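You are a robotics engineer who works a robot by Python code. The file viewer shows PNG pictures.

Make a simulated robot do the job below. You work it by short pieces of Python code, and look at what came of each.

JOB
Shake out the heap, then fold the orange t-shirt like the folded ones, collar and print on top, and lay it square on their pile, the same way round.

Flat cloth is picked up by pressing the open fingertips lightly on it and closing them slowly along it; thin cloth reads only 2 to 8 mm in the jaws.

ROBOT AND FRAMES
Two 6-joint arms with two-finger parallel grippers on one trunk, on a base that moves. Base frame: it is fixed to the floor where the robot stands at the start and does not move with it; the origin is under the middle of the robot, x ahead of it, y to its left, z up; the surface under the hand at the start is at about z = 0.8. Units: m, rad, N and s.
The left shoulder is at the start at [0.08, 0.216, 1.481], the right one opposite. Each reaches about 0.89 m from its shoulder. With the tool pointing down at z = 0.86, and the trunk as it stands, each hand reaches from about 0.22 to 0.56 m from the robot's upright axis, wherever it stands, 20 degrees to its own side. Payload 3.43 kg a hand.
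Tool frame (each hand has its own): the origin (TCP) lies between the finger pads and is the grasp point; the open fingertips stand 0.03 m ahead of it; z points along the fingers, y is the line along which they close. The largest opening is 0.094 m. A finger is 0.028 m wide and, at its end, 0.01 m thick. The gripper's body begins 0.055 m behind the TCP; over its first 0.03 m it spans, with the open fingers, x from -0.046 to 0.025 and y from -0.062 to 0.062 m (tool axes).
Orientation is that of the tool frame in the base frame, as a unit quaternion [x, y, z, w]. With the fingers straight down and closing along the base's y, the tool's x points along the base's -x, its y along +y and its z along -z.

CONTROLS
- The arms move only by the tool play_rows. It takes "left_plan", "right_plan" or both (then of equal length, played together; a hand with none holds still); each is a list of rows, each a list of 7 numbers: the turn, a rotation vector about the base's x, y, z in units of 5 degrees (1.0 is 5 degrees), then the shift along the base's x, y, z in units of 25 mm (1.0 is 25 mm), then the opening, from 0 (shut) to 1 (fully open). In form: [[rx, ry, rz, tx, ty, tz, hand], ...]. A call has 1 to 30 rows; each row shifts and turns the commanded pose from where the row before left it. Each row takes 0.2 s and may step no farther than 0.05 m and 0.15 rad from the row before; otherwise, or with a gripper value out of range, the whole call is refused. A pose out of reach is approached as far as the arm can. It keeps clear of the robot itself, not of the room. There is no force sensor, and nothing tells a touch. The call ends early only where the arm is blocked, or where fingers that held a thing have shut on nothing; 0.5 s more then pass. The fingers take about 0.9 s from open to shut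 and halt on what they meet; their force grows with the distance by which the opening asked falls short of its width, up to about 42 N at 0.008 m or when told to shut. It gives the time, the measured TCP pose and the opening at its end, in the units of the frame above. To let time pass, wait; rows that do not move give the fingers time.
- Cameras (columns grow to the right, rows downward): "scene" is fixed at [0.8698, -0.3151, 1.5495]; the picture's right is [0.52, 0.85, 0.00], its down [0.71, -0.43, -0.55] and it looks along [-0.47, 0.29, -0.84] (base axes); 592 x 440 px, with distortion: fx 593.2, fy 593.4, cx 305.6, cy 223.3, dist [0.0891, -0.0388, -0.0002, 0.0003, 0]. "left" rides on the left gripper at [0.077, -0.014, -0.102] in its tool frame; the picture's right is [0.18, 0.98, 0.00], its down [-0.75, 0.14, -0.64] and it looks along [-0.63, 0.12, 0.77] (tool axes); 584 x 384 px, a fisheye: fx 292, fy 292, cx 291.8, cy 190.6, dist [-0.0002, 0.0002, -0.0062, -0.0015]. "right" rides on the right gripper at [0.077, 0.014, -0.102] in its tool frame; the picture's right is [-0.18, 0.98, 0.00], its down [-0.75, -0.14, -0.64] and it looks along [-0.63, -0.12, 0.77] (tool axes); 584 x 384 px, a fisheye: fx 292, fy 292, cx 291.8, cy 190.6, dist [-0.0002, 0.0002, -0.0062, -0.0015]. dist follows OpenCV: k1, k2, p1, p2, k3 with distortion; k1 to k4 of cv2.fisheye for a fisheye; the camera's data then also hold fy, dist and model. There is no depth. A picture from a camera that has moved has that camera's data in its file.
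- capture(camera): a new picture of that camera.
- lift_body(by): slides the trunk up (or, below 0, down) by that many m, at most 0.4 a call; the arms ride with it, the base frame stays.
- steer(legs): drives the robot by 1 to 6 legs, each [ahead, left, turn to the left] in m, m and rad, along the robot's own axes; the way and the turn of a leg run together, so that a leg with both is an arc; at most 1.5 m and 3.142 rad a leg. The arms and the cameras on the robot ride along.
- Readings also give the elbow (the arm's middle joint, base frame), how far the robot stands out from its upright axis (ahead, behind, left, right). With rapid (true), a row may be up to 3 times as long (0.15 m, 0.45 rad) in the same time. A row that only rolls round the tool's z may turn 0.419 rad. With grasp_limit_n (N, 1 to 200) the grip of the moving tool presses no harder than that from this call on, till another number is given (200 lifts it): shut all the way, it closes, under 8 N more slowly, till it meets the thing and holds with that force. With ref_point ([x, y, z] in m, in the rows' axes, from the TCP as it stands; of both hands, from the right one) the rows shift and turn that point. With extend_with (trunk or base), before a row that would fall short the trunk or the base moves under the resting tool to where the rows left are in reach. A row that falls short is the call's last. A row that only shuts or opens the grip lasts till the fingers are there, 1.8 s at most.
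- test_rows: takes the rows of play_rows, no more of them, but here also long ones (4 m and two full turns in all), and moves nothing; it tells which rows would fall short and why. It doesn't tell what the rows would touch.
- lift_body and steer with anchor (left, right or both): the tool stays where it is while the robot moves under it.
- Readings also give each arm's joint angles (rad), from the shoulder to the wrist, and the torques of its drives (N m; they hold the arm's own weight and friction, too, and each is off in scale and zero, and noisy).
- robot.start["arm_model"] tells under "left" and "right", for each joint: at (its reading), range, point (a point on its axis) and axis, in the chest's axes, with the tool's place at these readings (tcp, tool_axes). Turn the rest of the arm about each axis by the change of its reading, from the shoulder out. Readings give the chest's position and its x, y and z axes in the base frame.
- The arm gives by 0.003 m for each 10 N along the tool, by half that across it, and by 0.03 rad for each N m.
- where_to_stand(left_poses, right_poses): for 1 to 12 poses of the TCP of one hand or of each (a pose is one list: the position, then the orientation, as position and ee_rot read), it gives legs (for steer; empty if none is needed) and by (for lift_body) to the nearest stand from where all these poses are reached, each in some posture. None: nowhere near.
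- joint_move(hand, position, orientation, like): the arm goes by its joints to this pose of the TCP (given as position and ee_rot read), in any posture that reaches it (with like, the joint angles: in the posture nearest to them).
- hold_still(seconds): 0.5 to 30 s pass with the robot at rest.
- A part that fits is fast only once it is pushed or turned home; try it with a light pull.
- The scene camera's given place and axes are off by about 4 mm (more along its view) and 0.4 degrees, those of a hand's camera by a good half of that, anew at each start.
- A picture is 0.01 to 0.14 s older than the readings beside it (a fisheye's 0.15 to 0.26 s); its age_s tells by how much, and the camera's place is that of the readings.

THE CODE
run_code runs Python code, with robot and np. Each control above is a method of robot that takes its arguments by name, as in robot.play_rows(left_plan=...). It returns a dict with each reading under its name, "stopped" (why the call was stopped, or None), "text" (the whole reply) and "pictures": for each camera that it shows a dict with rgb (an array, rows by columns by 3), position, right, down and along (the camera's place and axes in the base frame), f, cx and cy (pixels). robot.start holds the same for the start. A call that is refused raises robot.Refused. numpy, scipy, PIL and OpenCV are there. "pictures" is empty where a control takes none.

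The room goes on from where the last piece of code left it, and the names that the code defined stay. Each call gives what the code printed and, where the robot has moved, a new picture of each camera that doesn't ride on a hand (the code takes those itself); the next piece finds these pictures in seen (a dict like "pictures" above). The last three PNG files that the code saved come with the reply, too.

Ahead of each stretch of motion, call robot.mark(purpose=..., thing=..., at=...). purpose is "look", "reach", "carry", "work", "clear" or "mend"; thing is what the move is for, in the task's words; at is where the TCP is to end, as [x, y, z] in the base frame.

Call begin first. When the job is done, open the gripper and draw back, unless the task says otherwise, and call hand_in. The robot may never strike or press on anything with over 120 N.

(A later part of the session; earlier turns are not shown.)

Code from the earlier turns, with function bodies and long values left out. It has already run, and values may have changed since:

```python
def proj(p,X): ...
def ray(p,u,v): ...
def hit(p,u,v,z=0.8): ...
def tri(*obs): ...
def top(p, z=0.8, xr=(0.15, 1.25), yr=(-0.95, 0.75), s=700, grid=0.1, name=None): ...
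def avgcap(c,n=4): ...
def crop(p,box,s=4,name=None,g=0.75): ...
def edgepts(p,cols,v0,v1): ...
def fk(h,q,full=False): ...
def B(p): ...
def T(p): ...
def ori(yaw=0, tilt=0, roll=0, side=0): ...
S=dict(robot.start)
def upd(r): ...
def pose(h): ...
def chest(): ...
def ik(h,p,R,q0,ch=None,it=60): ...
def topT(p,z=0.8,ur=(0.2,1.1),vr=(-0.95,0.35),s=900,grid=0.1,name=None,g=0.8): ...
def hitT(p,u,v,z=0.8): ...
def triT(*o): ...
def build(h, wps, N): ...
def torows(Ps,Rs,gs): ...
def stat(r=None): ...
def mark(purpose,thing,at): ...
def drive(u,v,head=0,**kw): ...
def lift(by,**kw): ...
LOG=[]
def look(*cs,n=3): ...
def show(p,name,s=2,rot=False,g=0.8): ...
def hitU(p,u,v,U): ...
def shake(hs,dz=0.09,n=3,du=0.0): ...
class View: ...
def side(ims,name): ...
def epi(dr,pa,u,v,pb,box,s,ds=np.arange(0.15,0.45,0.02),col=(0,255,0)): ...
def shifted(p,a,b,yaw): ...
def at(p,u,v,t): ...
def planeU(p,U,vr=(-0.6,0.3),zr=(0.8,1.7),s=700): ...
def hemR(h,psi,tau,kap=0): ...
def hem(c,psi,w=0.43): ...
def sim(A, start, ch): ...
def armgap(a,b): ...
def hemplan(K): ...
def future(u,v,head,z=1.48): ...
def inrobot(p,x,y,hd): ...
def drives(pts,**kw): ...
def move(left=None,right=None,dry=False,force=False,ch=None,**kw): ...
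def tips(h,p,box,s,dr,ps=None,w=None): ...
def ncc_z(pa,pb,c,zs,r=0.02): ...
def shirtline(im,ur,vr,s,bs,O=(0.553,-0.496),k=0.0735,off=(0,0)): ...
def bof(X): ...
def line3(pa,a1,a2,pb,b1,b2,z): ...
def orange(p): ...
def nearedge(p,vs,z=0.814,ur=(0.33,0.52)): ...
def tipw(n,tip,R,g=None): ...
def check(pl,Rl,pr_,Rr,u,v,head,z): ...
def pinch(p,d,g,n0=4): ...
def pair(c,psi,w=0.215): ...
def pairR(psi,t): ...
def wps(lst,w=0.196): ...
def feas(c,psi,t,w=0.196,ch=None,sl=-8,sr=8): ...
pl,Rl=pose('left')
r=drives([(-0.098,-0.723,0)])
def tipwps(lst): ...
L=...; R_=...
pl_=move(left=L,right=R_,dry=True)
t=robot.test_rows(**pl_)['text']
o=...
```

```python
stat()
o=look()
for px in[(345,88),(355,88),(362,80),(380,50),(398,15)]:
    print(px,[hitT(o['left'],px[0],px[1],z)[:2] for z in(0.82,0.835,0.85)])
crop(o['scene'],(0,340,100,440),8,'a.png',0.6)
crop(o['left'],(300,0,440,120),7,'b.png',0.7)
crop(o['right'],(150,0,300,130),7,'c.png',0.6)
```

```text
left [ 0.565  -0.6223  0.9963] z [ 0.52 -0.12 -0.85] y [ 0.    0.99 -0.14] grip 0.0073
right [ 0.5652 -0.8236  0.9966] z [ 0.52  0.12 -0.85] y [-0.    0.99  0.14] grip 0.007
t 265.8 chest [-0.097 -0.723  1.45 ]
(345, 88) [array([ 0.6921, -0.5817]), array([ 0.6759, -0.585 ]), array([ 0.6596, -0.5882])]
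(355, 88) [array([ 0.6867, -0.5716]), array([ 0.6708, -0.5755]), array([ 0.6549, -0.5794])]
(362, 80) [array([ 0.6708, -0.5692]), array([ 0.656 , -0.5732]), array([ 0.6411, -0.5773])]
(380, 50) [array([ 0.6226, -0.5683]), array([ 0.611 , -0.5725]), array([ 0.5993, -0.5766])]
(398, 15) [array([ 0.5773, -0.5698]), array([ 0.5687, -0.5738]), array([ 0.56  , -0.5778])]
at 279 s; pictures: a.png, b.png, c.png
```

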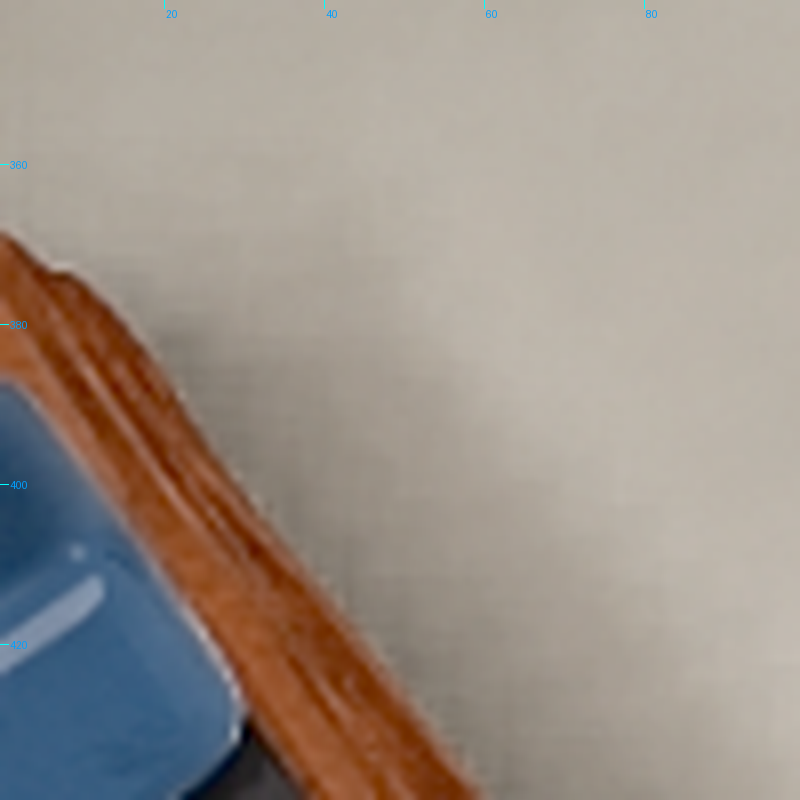

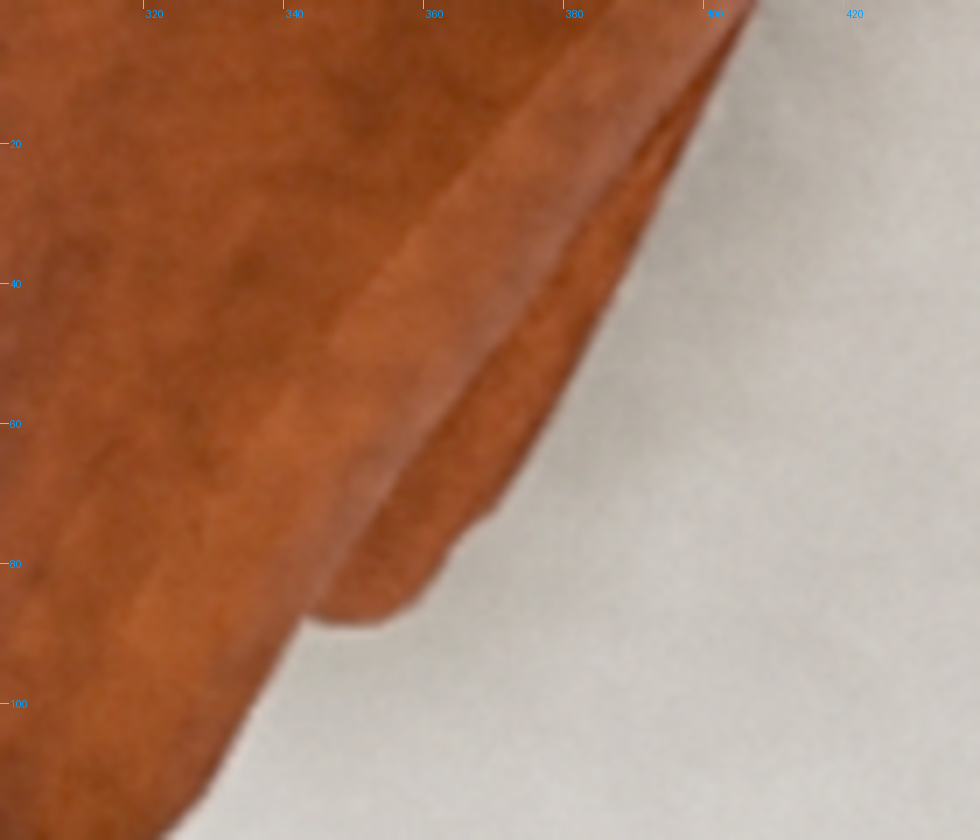

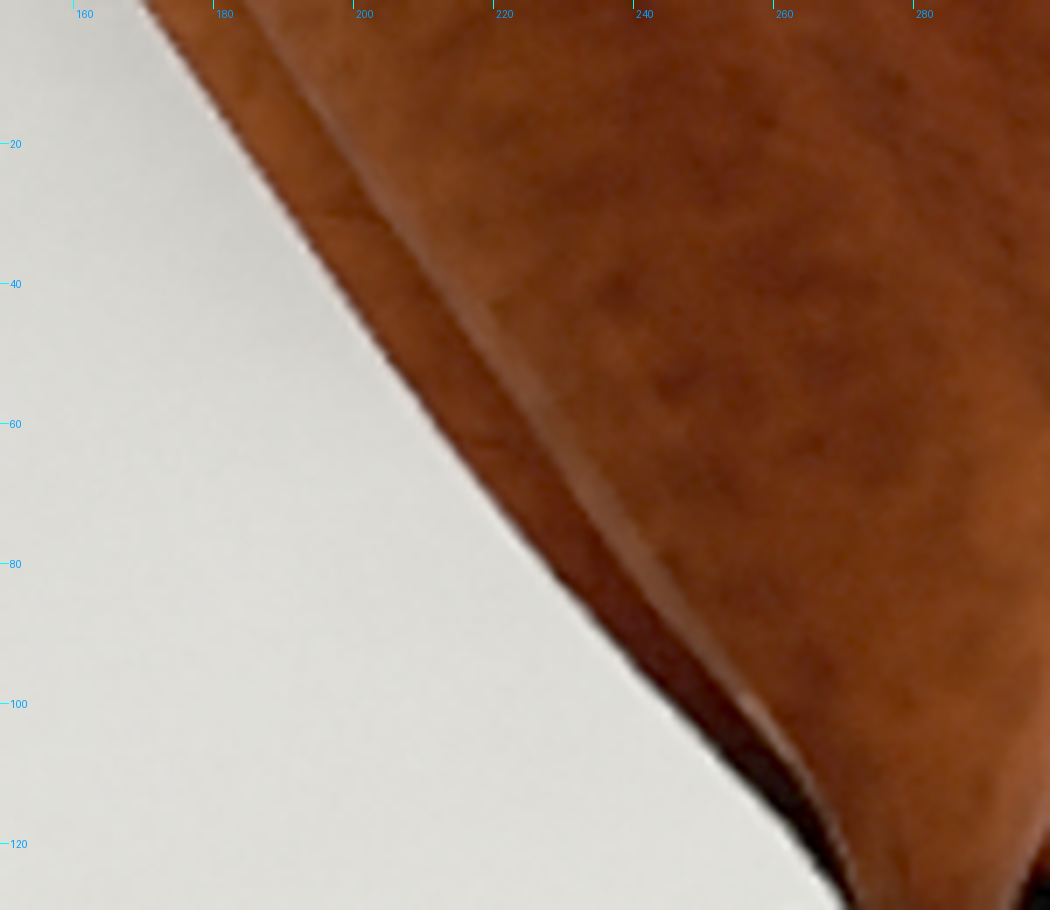

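```python
for px in[(170,0),(190,30),(215,62),(240,95)]:
    print(px,[hitT(o['right'],px[0],px[1],z)[:2] for z in(0.82,0.835,0.85)])
# earlier views that saw the whole pile
c=[]
for i,l in enumerate(LOG):
    for k,p in l.items():
        if k=='scene': continue
        pts=np.array([B([u,v,0.85]) for u in(0.33,0.68) for v in(-0.58,-0.865)])
        uu,vv=proj(p,pts)
        ins=((uu>0)&(uu<584)&(vv>0)&(vv<384)).sum()
        d=np.linalg.norm(T(p['position'])-[0.5,-0.72,0.85])
        if ins>=3 and d<0.6: c.append((i,k,int(ins),round(d,2),T(p['position']).round(2)))
for x in c: print(x)
```

```text
(170, 0) [array([ 0.5572, -0.8824]), array([ 0.5499, -0.8781]), array([ 0.5427, -0.8738])]
(190, 30) [array([ 0.5947, -0.8801]), array([ 0.5849, -0.8759]), array([ 0.5752, -0.8718])]
(215, 62) [array([ 0.643 , -0.8739]), array([ 0.63  , -0.8702]), array([ 0.6171, -0.8664])]
(240, 95) [array([ 0.7046, -0.8664]), array([ 0.6875, -0.8632]), array([ 0.6704, -0.86  ])]
(19, 'right', 3, np.float64(0.41), array([ 0.24, -0.42,  0.94]))
(54, 'left', 4, np.float64(0.41), array([ 0.29, -0.46,  1.08]))
(55, 'left', 4, np.float64(0.4), array([ 0.67, -0.39,  0.99]))
(55, 'right', 4, np.float64(0.37), array([ 0.45, -0.39,  0.99]))
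(56, 'right', 3, np.float64(0.35), array([ 0.44, -0.39,  0.94]))
(57, 'right', 3, np.float64(0.34), array([ 0.46, -0.39,  0.94]))
(58, 'left', 4, np.float64(0.39), array([ 0.66, -0.4 ,  1.  ]))
(58, 'right', 4, np.float64(0.36), array([ 0.46, -0.39,  1.  ]))
(59, 'left', 4, np.float64(0.44), array([ 0.66, -0.4 ,  1.1 ]))
(59, 'right', 4, np.float64(0.42), array([ 0.46, -0.39,  1.1 ]))
at 279 s; pictures: none, as the robot has not moved
```

```python
mark('carry','folded orange t-shirt, onto the pile',(0.598,-0.616,0.89))
L,R_=tipwps([(7,0.606,0.925,17,0.2,-0.7205)])
pl_=move(left=L,right=R_,dry=True)
t=robot.test_rows(**pl_)['text'];print(t)
if 'short' not in t:
    move(left=L,right=R_)
    lift(-0.06)
    o=look()
    crop(o['scene'],(0,320,120,440),6,'a.png',0.6); show(o['left'],'b.png',2); show(o['right'],'c.png',2)
```

```text
left N 7 step 0.008 rot 0.035 ikerr 0.0000@7 elbowz 1.13 q5 1.29 q [-0.15  0.63  0.    0.96  0.09 -1.27  0.15]
right N 7 step 0.008 rot 0.035 ikerr 0.0000@7 elbowz 1.13 q5 1.29 q [-0.15  0.63  0.    0.96  0.09 -1.28  0.16]
arm gap 0.202
every row is in reach
left N 7 step 0.008 rot 0.035 ikerr 0.0000@7 elbowz 1.13 q5 1.29 q [-0.15  0.63  0.    0.96  0.09 -1.27  0.15]
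right N 7 step 0.008 rot 0.035 ikerr 0.0000@7 elbowz 1.13 q5 1.29 q [-0.15  0.63  0.    0.96  0.09 -1.28  0.16]
arm gap 0.202
left [ 0.5981 -0.6159  0.9529] z [ 0.29 -0.14 -0.95] y [-0.    0.99 -0.14] grip 0.0073
right [ 0.5975 -0.8245  0.9529] z [ 0.29  0.14 -0.95] y [-0.    0.99  0.14] grip 0.007
t 280.5 chest [-0.098 -0.723  1.45 ]
left [ 0.5982 -0.6162  0.8982] z [ 0.3  -0.14 -0.94] y [-0.    0.99 -0.14] grip 0.0073
right [ 0.5982 -0.8243  0.8984] z [ 0.3   0.13 -0.95] y [-0.    0.99  0.14] grip 0.007
t 282.2 chest [-0.1   -0.723  1.39 ]
at 289 s; pictures: scene, a.png, b.png, c.png
```

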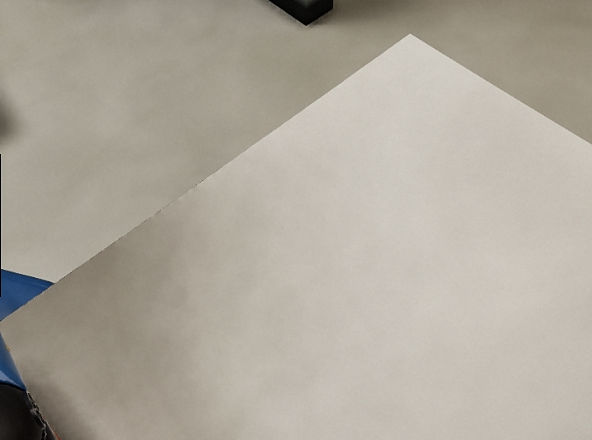

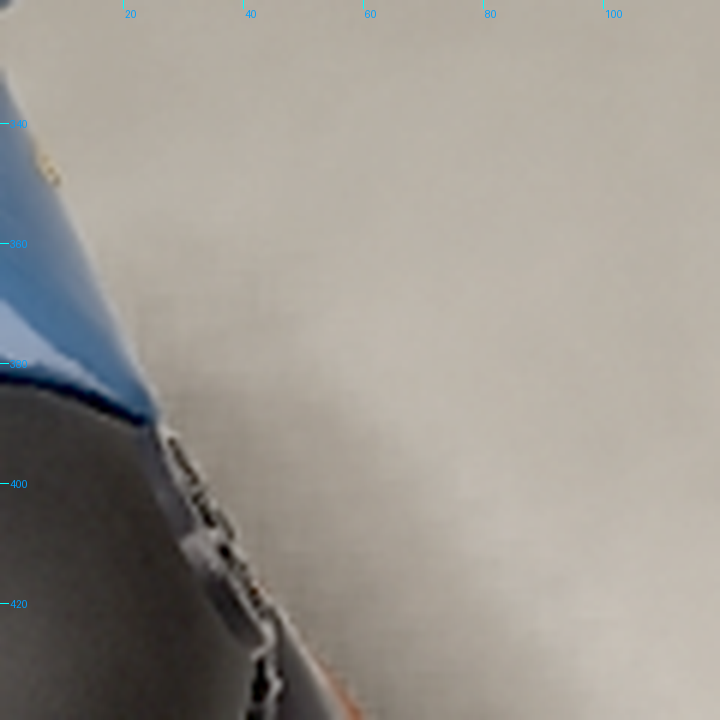

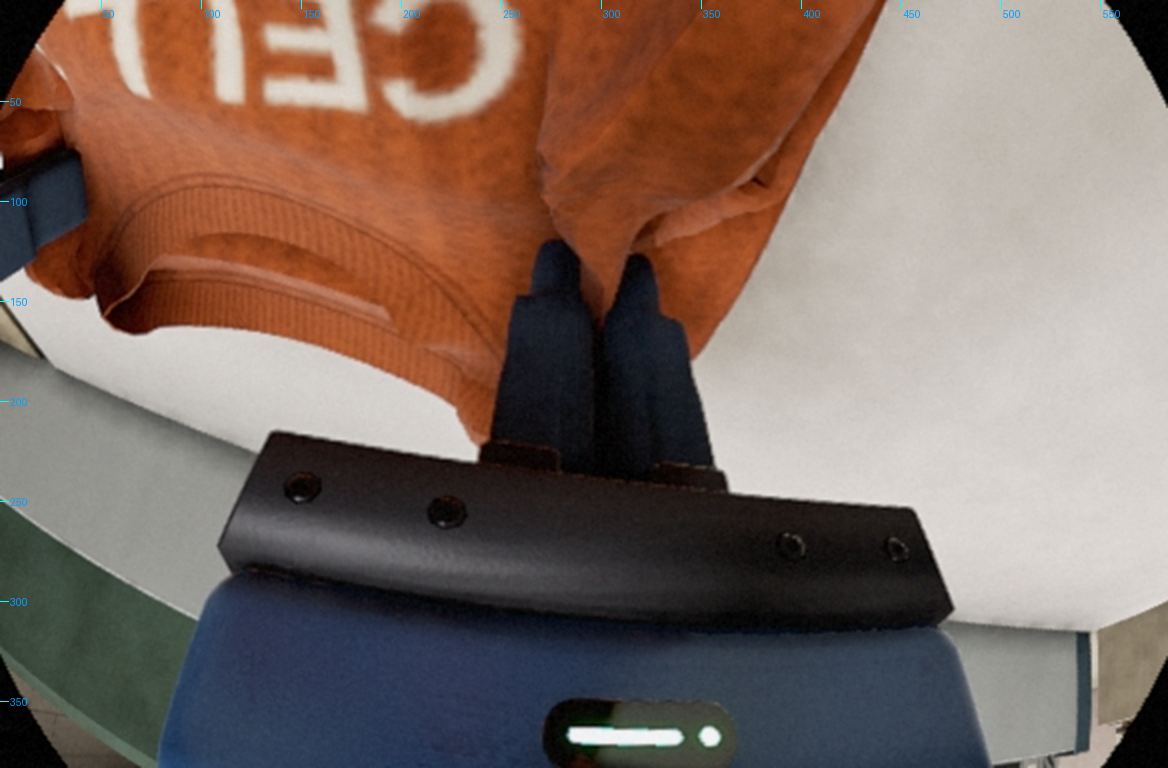

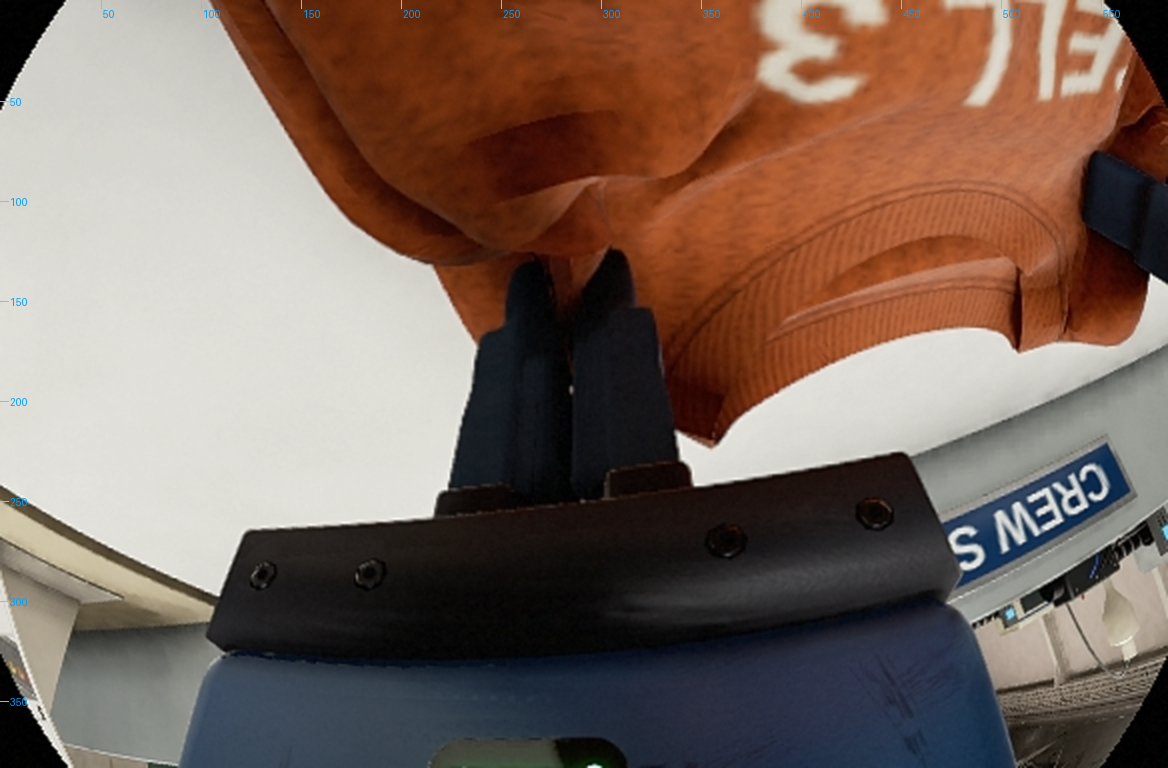

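```python
a=topT(o['left'],0.88,(0.48,0.76),(-0.9,-0.54),1700,0.02); b=topT(o['right'],0.88,(0.48,0.76),(-0.9,-0.54),1700,0.02)
side([a,b],'a.png')
a=topT(LOG[54]['left'],0.855,(0.3,0.72),(-0.9,-0.54),1700,0.02); b=topT(LOG[59]['left'],0.855,(0.3,0.72),(-0.9,-0.54),1700,0.02)
side([a,b],'b.png')
print({k:np.round(v,1) for k,v in S.items() if 'torque' in k})
```

```text
{'left_joint torques': array([ 0.8, 14.2, -0.1,  4.5, -0.1,  0.3, -0.1]), 'right_joint torques': array([ 0.5, 15.7, -1.3,  5.3, -0.3, -0. , -0. ])}
at 289 s; pictures: a.png, b.png
```

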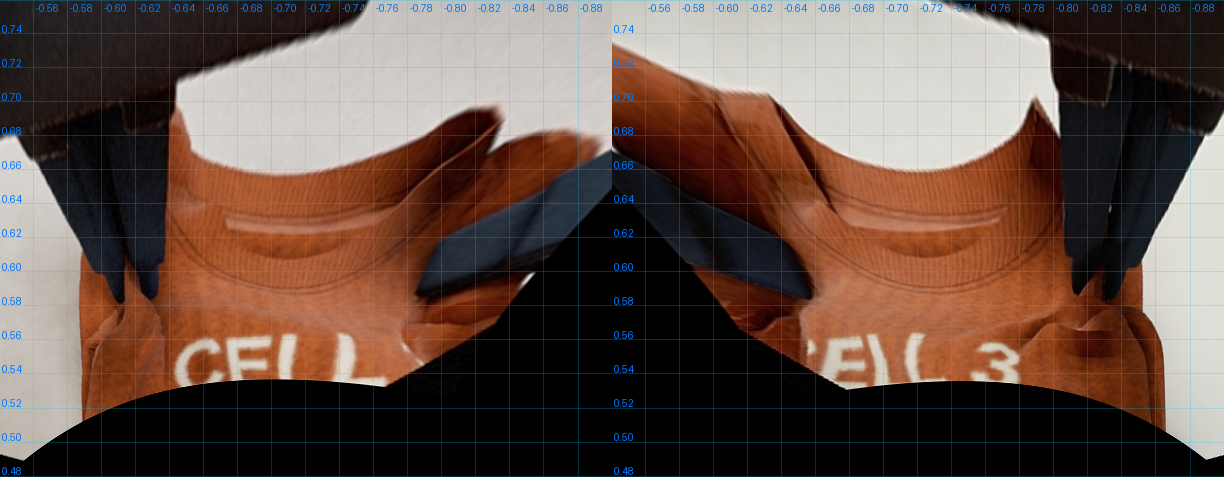

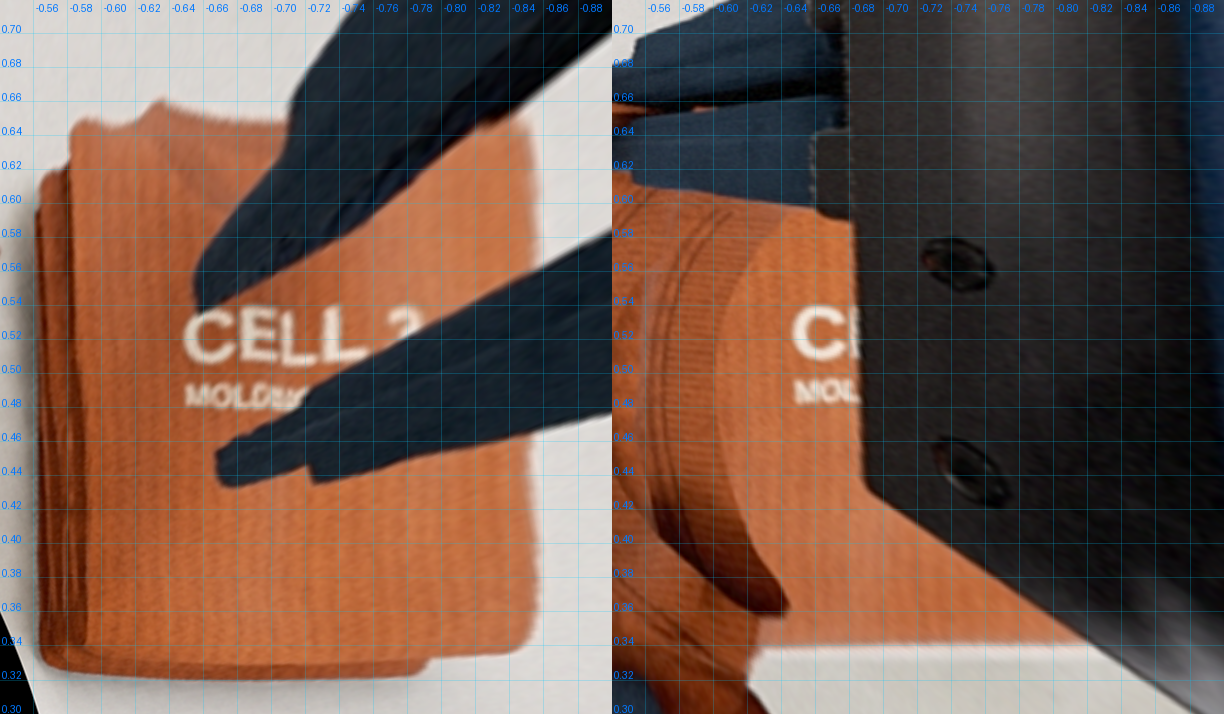

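```python
print(len(LOG),[(i,list(l.keys())) for i,l in enumerate(LOG) if 50<=i<=58])
ims=[]
for i,k in[(54,'scene'),(54,'left'),(54,'right'),(55,'left'),(55,'right'),(55,'scene')]:
    if k in LOG[i]:
        ims.append(topT(LOG[i][k],0.83,(0.39,0.73),(-0.58,-0.16),1300,0.02))
side(ims[:3],'a.png'); side(ims[3:],'b.png')
```

```text
65 [(50, ['scene', 'left', 'right']), (51, ['scene', 'left', 'right']), (52, ['scene', 'left', 'right']), (53, ['scene', 'left', 'right']), (54, ['left', 'right']), (55, ['scene', 'left', 'right']), (56, ['left', 'right']), (57, ['left', 'right']), (58, ['scene', 'left', 'right'])]
at 289 s; pictures: a.png, b.png
```

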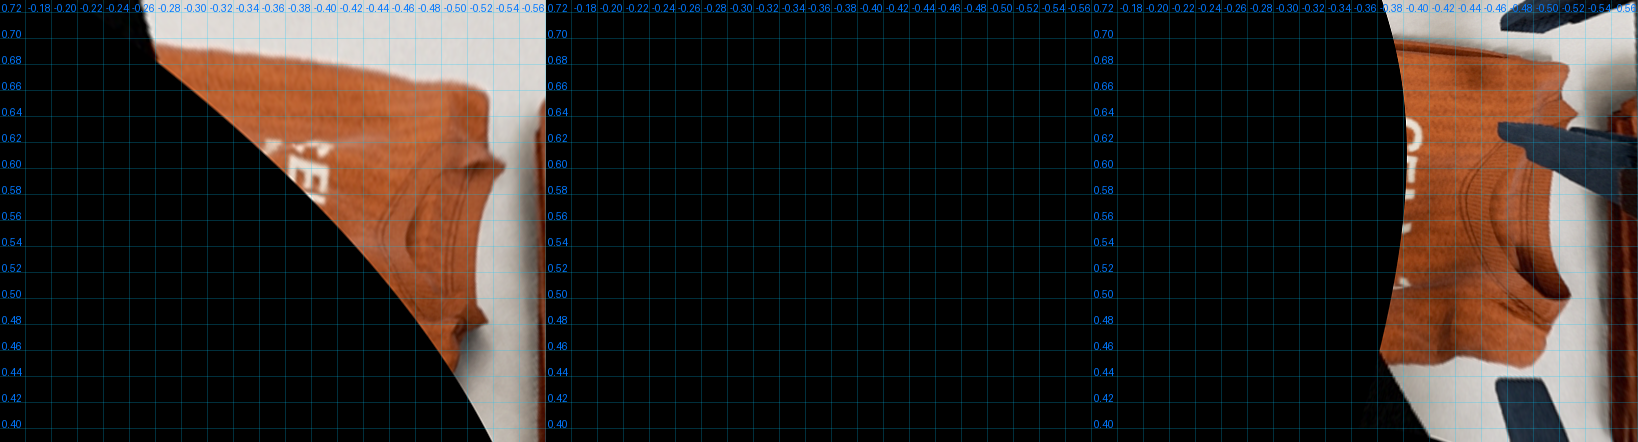

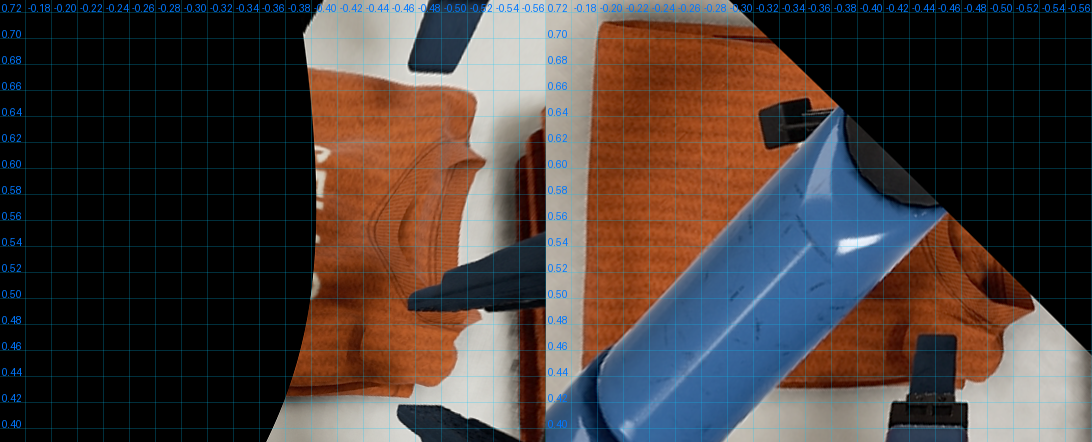

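```python
pl,Rl=pose('left'); pr_,Rr=pose('right')
tl=pl+0.03*Rl[:,2]; tr_=pr_+0.03*Rr[:,2]; print(tl,tr_)
mark('clear','folded orange t-shirt',(0.603,-0.59,0.905))
ra,rb=ori(0,10,0,-3),ori(0,10,0,3)
L=[tipw(7,tl+[0.003,0.027,0.007],ra,0.6),tipw(8,tl+[0.003,0.027,0.007],ra,0.6)]
R_=[tipw(7,tr_+[0.003,-0.027,0.007],rb,0.6),tipw(8,tr_+[0.003,-0.027,0.007],rb,0.6)]
pl_=move(left=L,right=R_,dry=True)
t=robot.test_rows(**pl_)['text'];print(t)
if 'short' not in t:
    move(left=L,right=R_)
    o=look()
    a=topT(o['left'],0.88,(0.48,0.76),(-0.9,-0.54),1700,0.02); b=topT(o['right'],0.88,(0.48,0.76),(-0.9,-0.54),1700,0.02)
    side([a,b],'a.png'); show(o['left'],'b.png',2); show(o['right'],'c.png',2)
```

```text
[ 0.60709909 -0.6202644   0.86985243] [ 0.60711448 -0.82029581  0.87002755]
left N 8 step 0.007 rot 0.022 ikerr 0.0002@7 elbowz 1.13 q5 1.36 q [-0.13  0.77  0.    0.77  0.03 -1.36  0.13]
right N 8 step 0.007 rot 0.022 ikerr 0.0002@8 elbowz 1.13 q5 1.36 q [-0.13  0.76  0.    0.78  0.03 -1.36  0.13]
arm gap 0.220
every row is in reach
left N 8 step 0.007 rot 0.022 ikerr 0.0002@7 elbowz 1.13 q5 1.36 q [-0.13  0.77  0.    0.77  0.03 -1.36  0.13]
right N 8 step 0.007 rot 0.022 ikerr 0.0002@8 elbowz 1.13 q5 1.36 q [-0.13  0.76  0.    0.78  0.03 -1.36  0.13]
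arm gap 0.220
left [ 0.6047 -0.5917  0.9003] z [ 0.17 -0.05 -0.98] y [ 0.    1.   -0.05] grip 0.0563
right [ 0.6048 -0.8489  0.9014] z [ 0.17  0.05 -0.98] y [0.01 1.   0.05] grip 0.0568
t 292.5 chest [-0.097 -0.723  1.39 ]
at 294 s; pictures: scene, a.png, b.png, c.png
```

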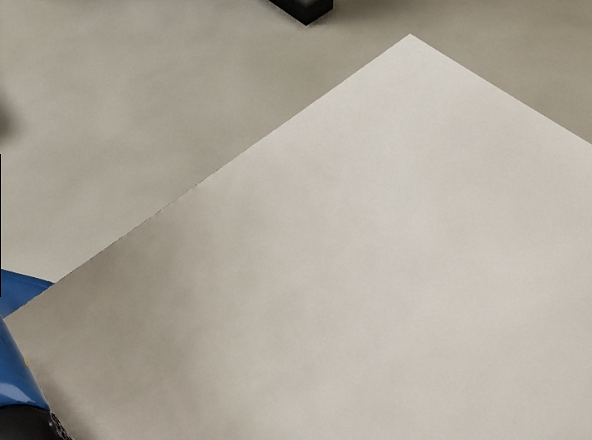

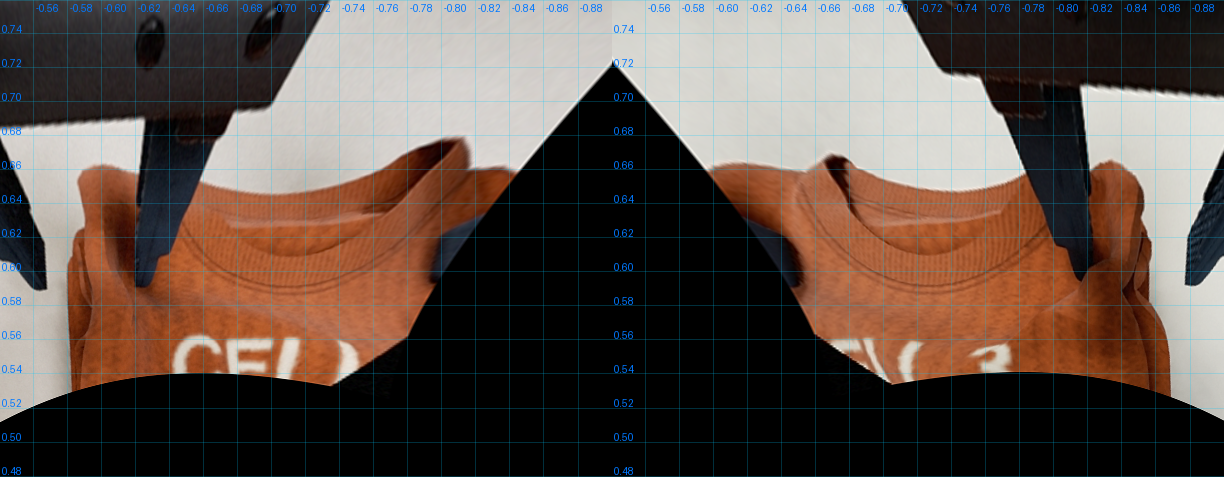

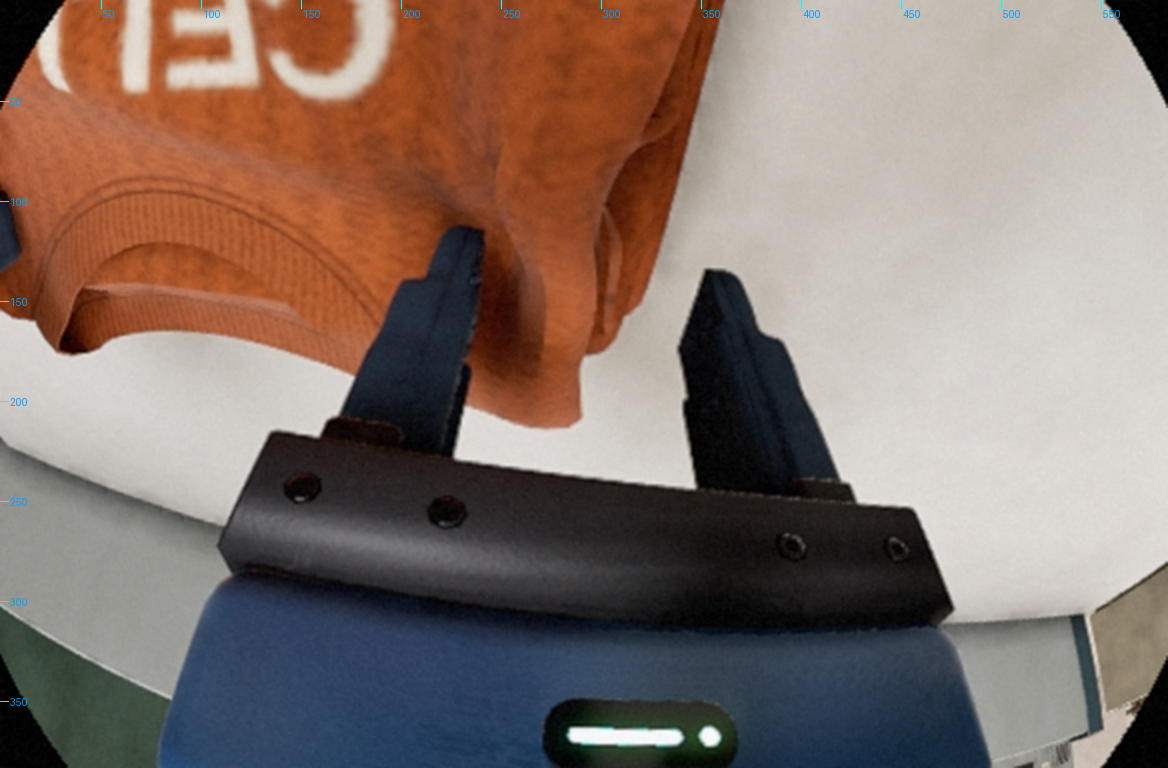

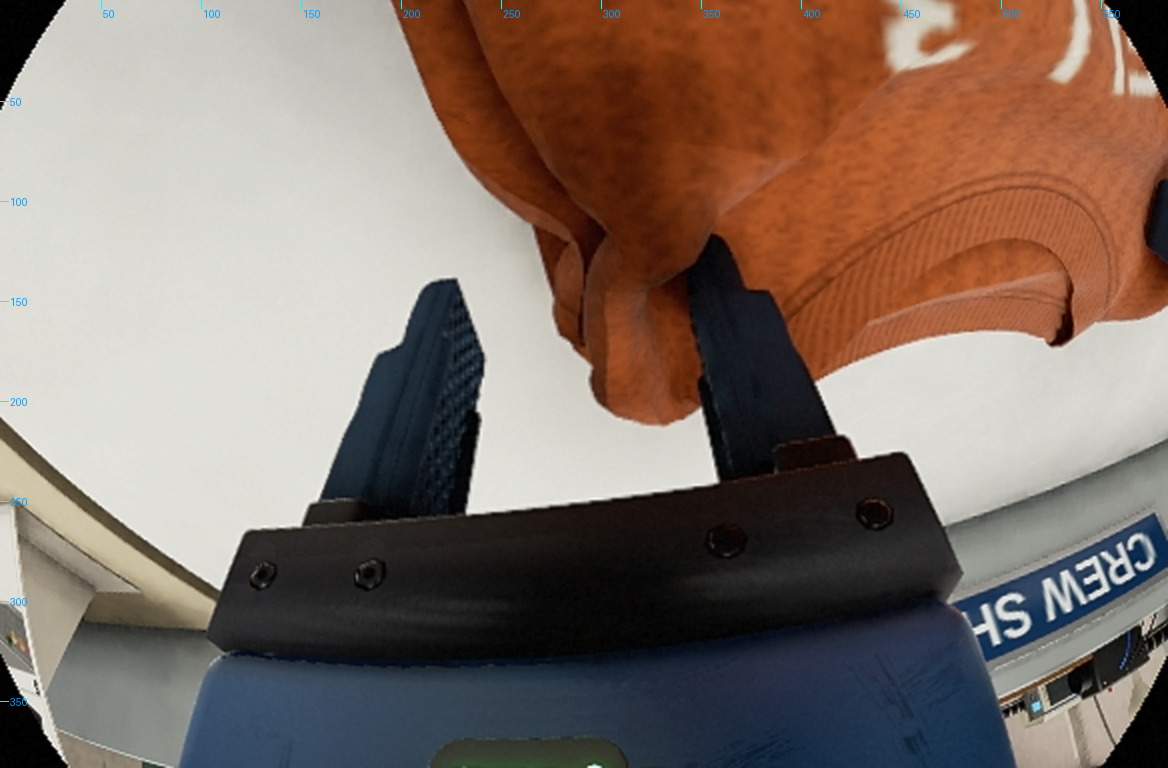

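```python
mark('clear','folded orange t-shirt',(0.605,-0.592,1.0))
lift(0.10)
o=look()
a=topT(o['left'],0.88,(0.48,0.76),(-0.9,-0.54),1700,0.02); b=topT(o['right'],0.88,(0.48,0.76),(-0.9,-0.54),1700,0.02)
side([a,b],'a.png'); show(o['left'],'b.png',2); show(o['right'],'c.png',2)
```

```text
left [ 0.6048 -0.5904  0.9999] z [ 0.17 -0.05 -0.98] y [ 0.    1.   -0.05] grip 0.0563
right [ 0.6049 -0.8489  1.0004] z [ 0.17  0.05 -0.98] y [0.01 1.   0.05] grip 0.0568
t 295.3 chest [-0.097 -0.723  1.49 ]
at 295 s; pictures: scene, a.png, b.png, c.png
```

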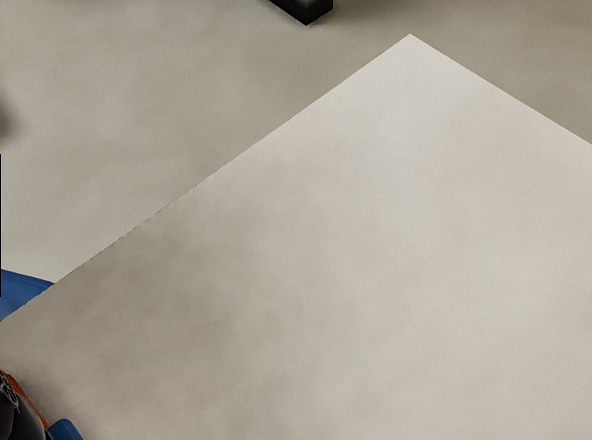

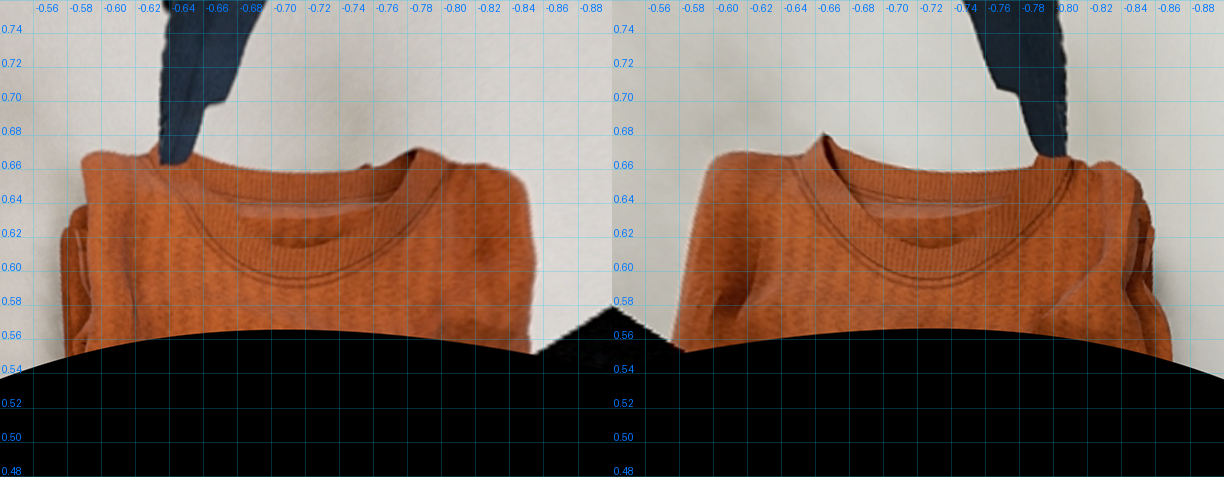

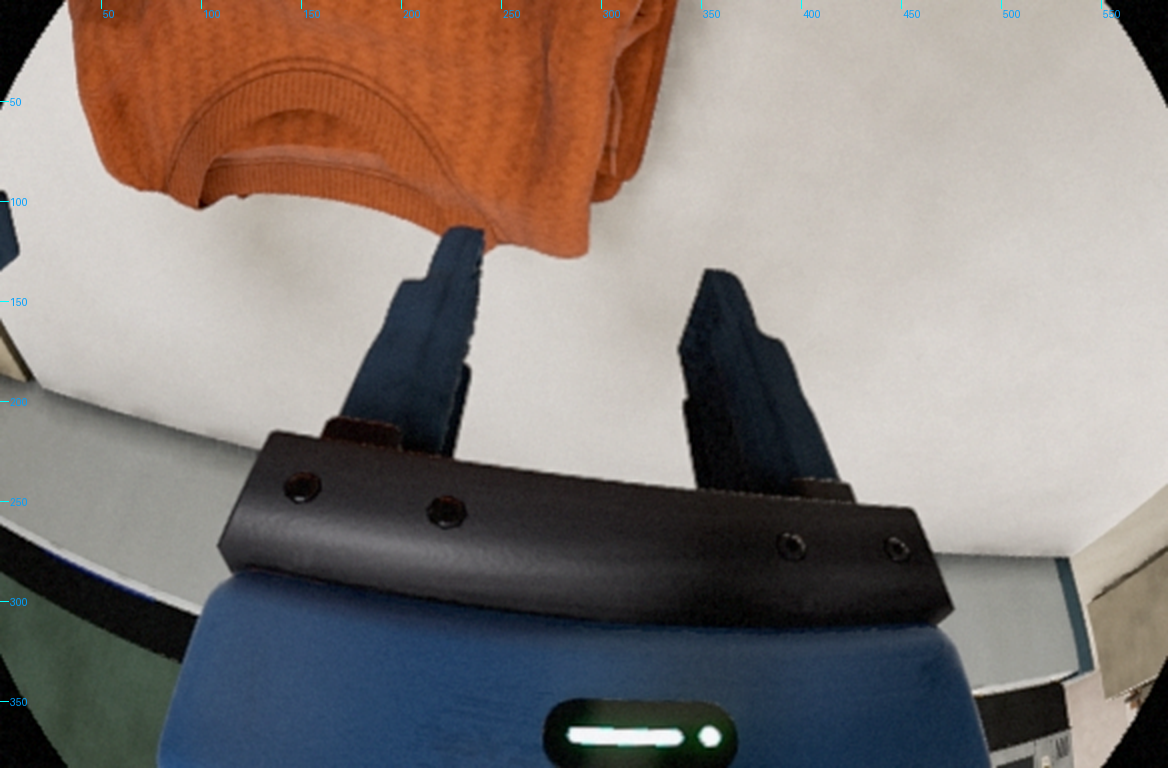

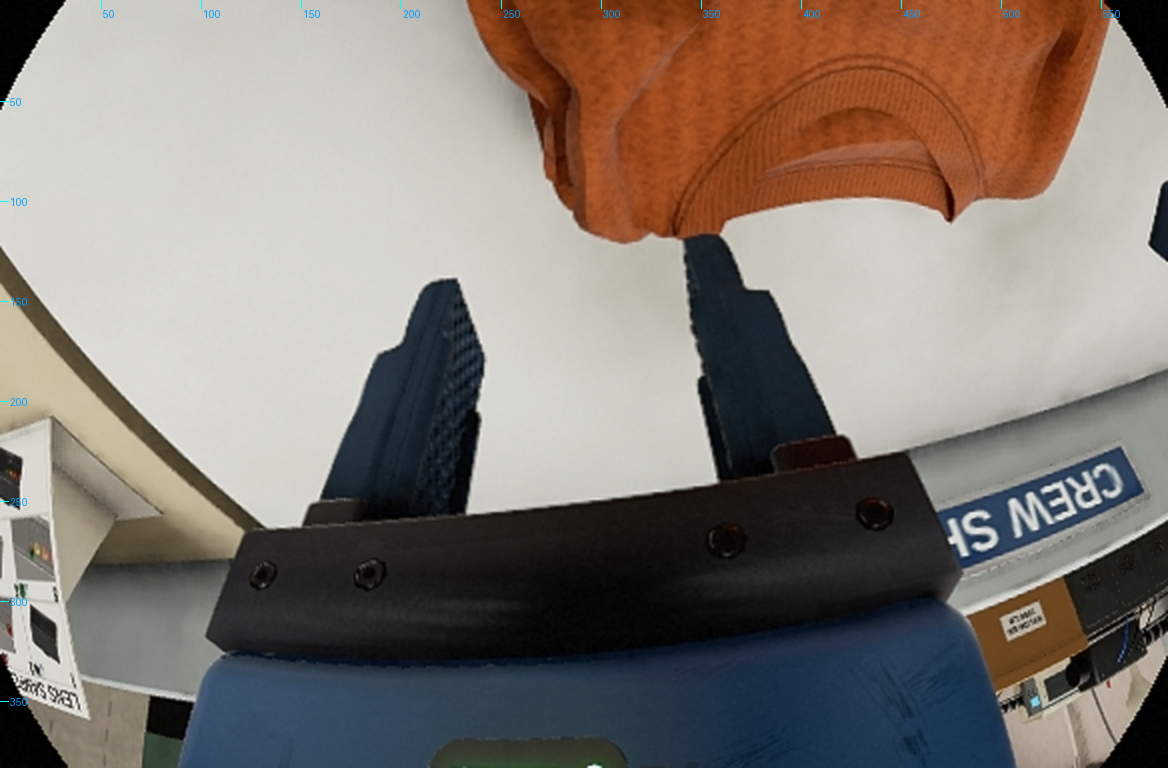

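```python
ra,rb=ori(-12,14,0,0),ori(12,14,0,0)
L=[(12,(0.31,-0.53,1.065),ra,1.0)]; R_=[(12,(0.31,-0.915,1.065),rb,1.0)]
pl_=move(left=L,right=R_,dry=True)
t=robot.test_rows(**pl_)['text'];print(t)
if 'short' not in t:
    mark('clear','folded orange t-shirt',(0.31,-0.53,1.065))
    move(left=L,right=R_)
    o=look()
    a=topT(o['left'],0.885,(0.27,0.73),(-0.92,-0.52),1600,0.02); b=topT(o['right'],0.885,(0.27,0.73),(-0.92,-0.52),1600,0.02)
    side([a,b],'a.png'); show(o['left'],'b.png',2,rot=True); show(o['right'],'c.png',2,rot=True)
```

```text
left N 12 step 0.026 rot 0.019 ikerr 0.0002@1 elbowz 1.13 q5 1.89 q [-0.05 -0.12  0.    2.26  0.04 -1.89 -0.15]
right N 12 step 0.026 rot 0.019 ikerr 0.0002@1 elbowz 1.13 q5 1.89 q [-0.04 -0.13  0.    2.26  0.04 -1.89 -0.15]
arm gap 0.269
every row is in reach
left N 12 step 0.026 rot 0.019 ikerr 0.0002@1 elbowz 1.13 q5 1.89 q [-0.05 -0.12  0.    2.26  0.04 -1.89 -0.15]
right N 12 step 0.026 rot 0.019 ikerr 0.0002@1 elbowz 1.13 q5 1.89 q [-0.04 -0.13  0.    2.26  0.04 -1.89 -0.15]
arm gap 0.269
left [ 0.3096 -0.5312  1.0657] z [ 0.24 -0.05 -0.97] y [ 0.21  0.98 -0.  ] grip 0.0935
right [ 0.3091 -0.9151  1.0657] z [ 0.24  0.05 -0.97] y [-0.21  0.98  0.  ] grip 0.0938
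t 298.3 chest [-0.097 -0.723  1.49 ]
at 298 s; pictures: scene, a.png, b.png, c.png
```

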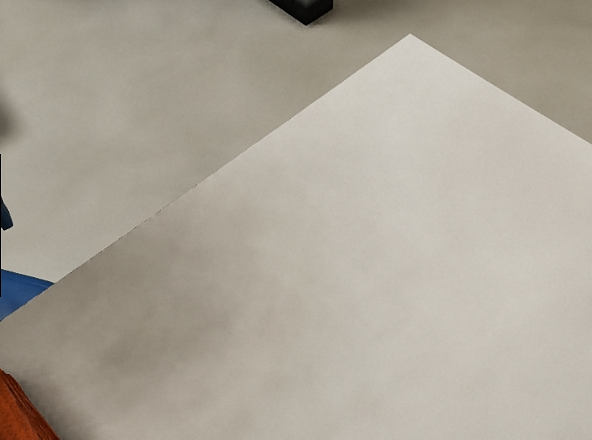

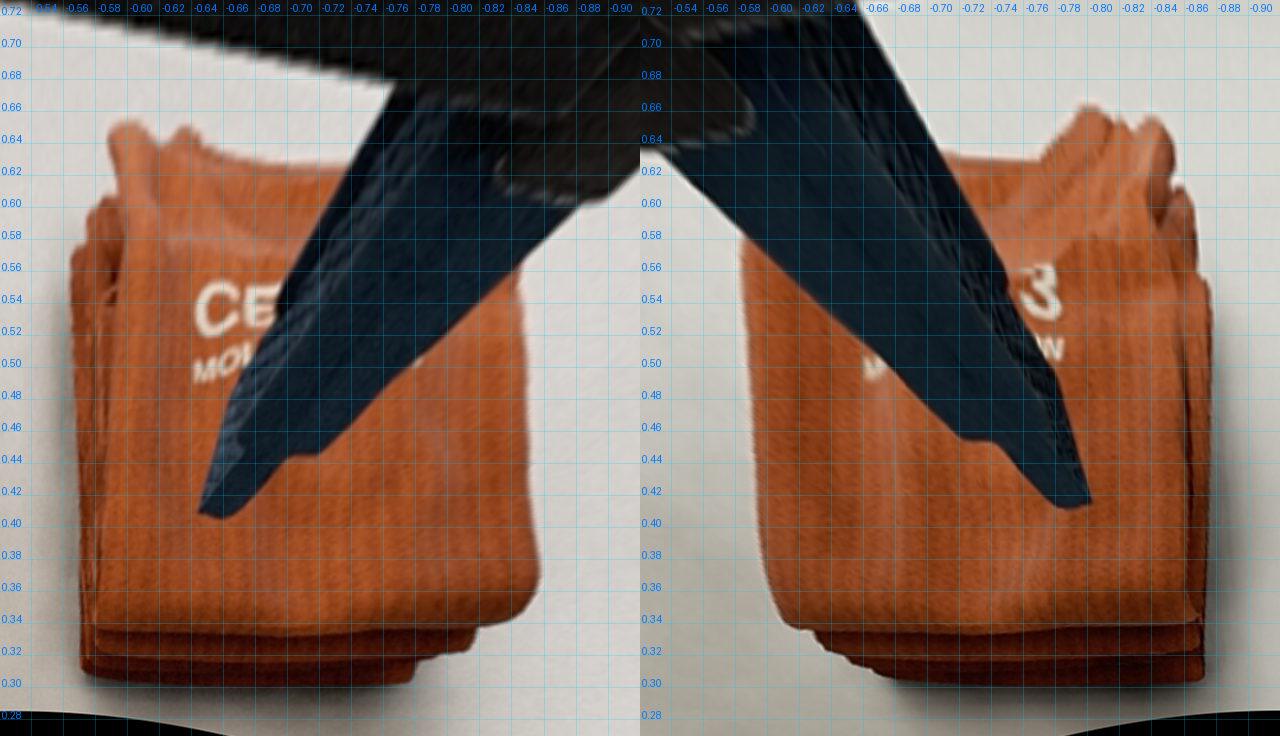

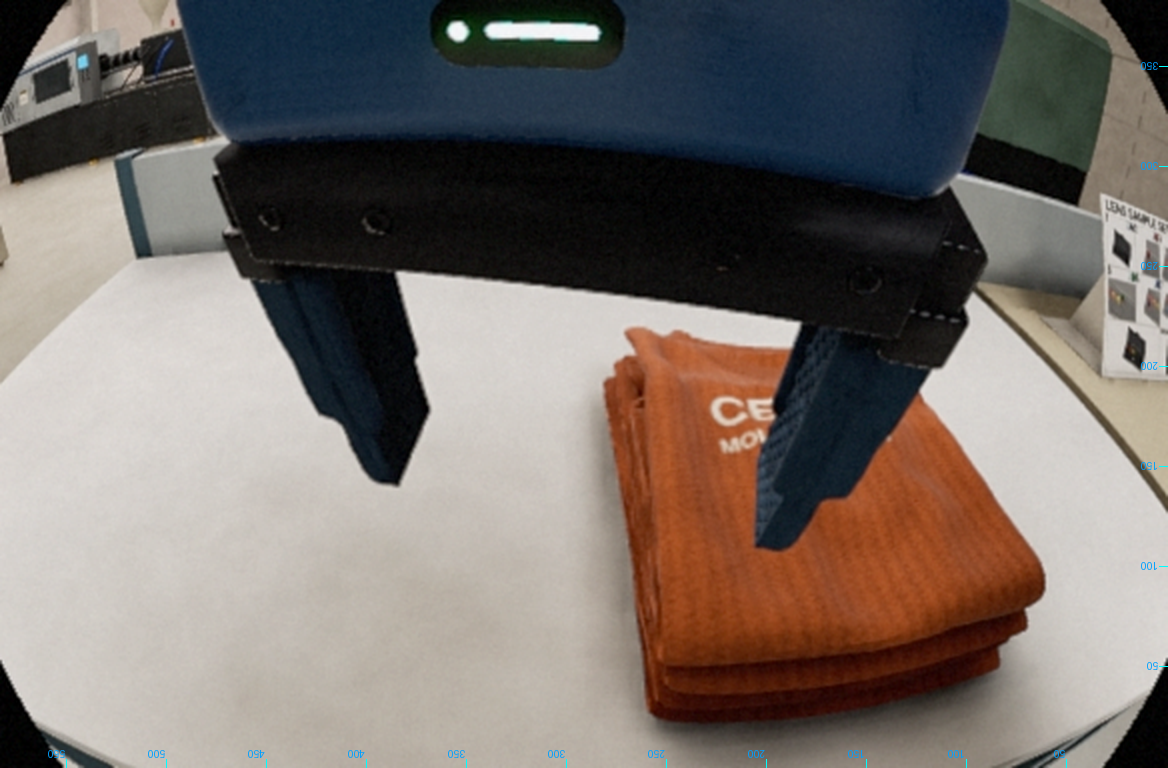

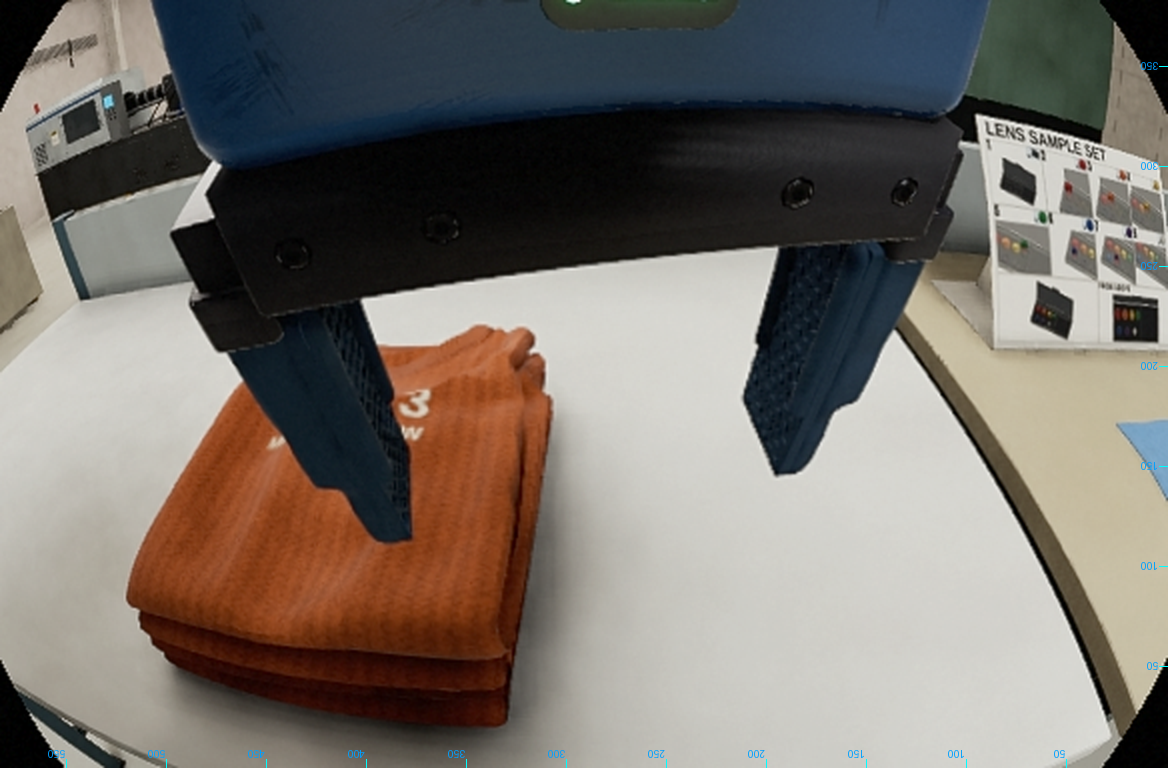

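```python
o2=LOG[-2]
crop(o2['left'],(20,0,350,140),4,'a.png',0.8); crop(o2['right'],(220,0,570,140),4,'b.png',0.8)
a=crop(o['left'],(50,10,300,230),3,None,0.7).rotate(180); b=crop(o['right'],(290,10,540,230),3,None,0.7).rotate(180); side([a,b],'c.png')
```

```text
at 298 s; pictures: a.png, b.png, c.png
```

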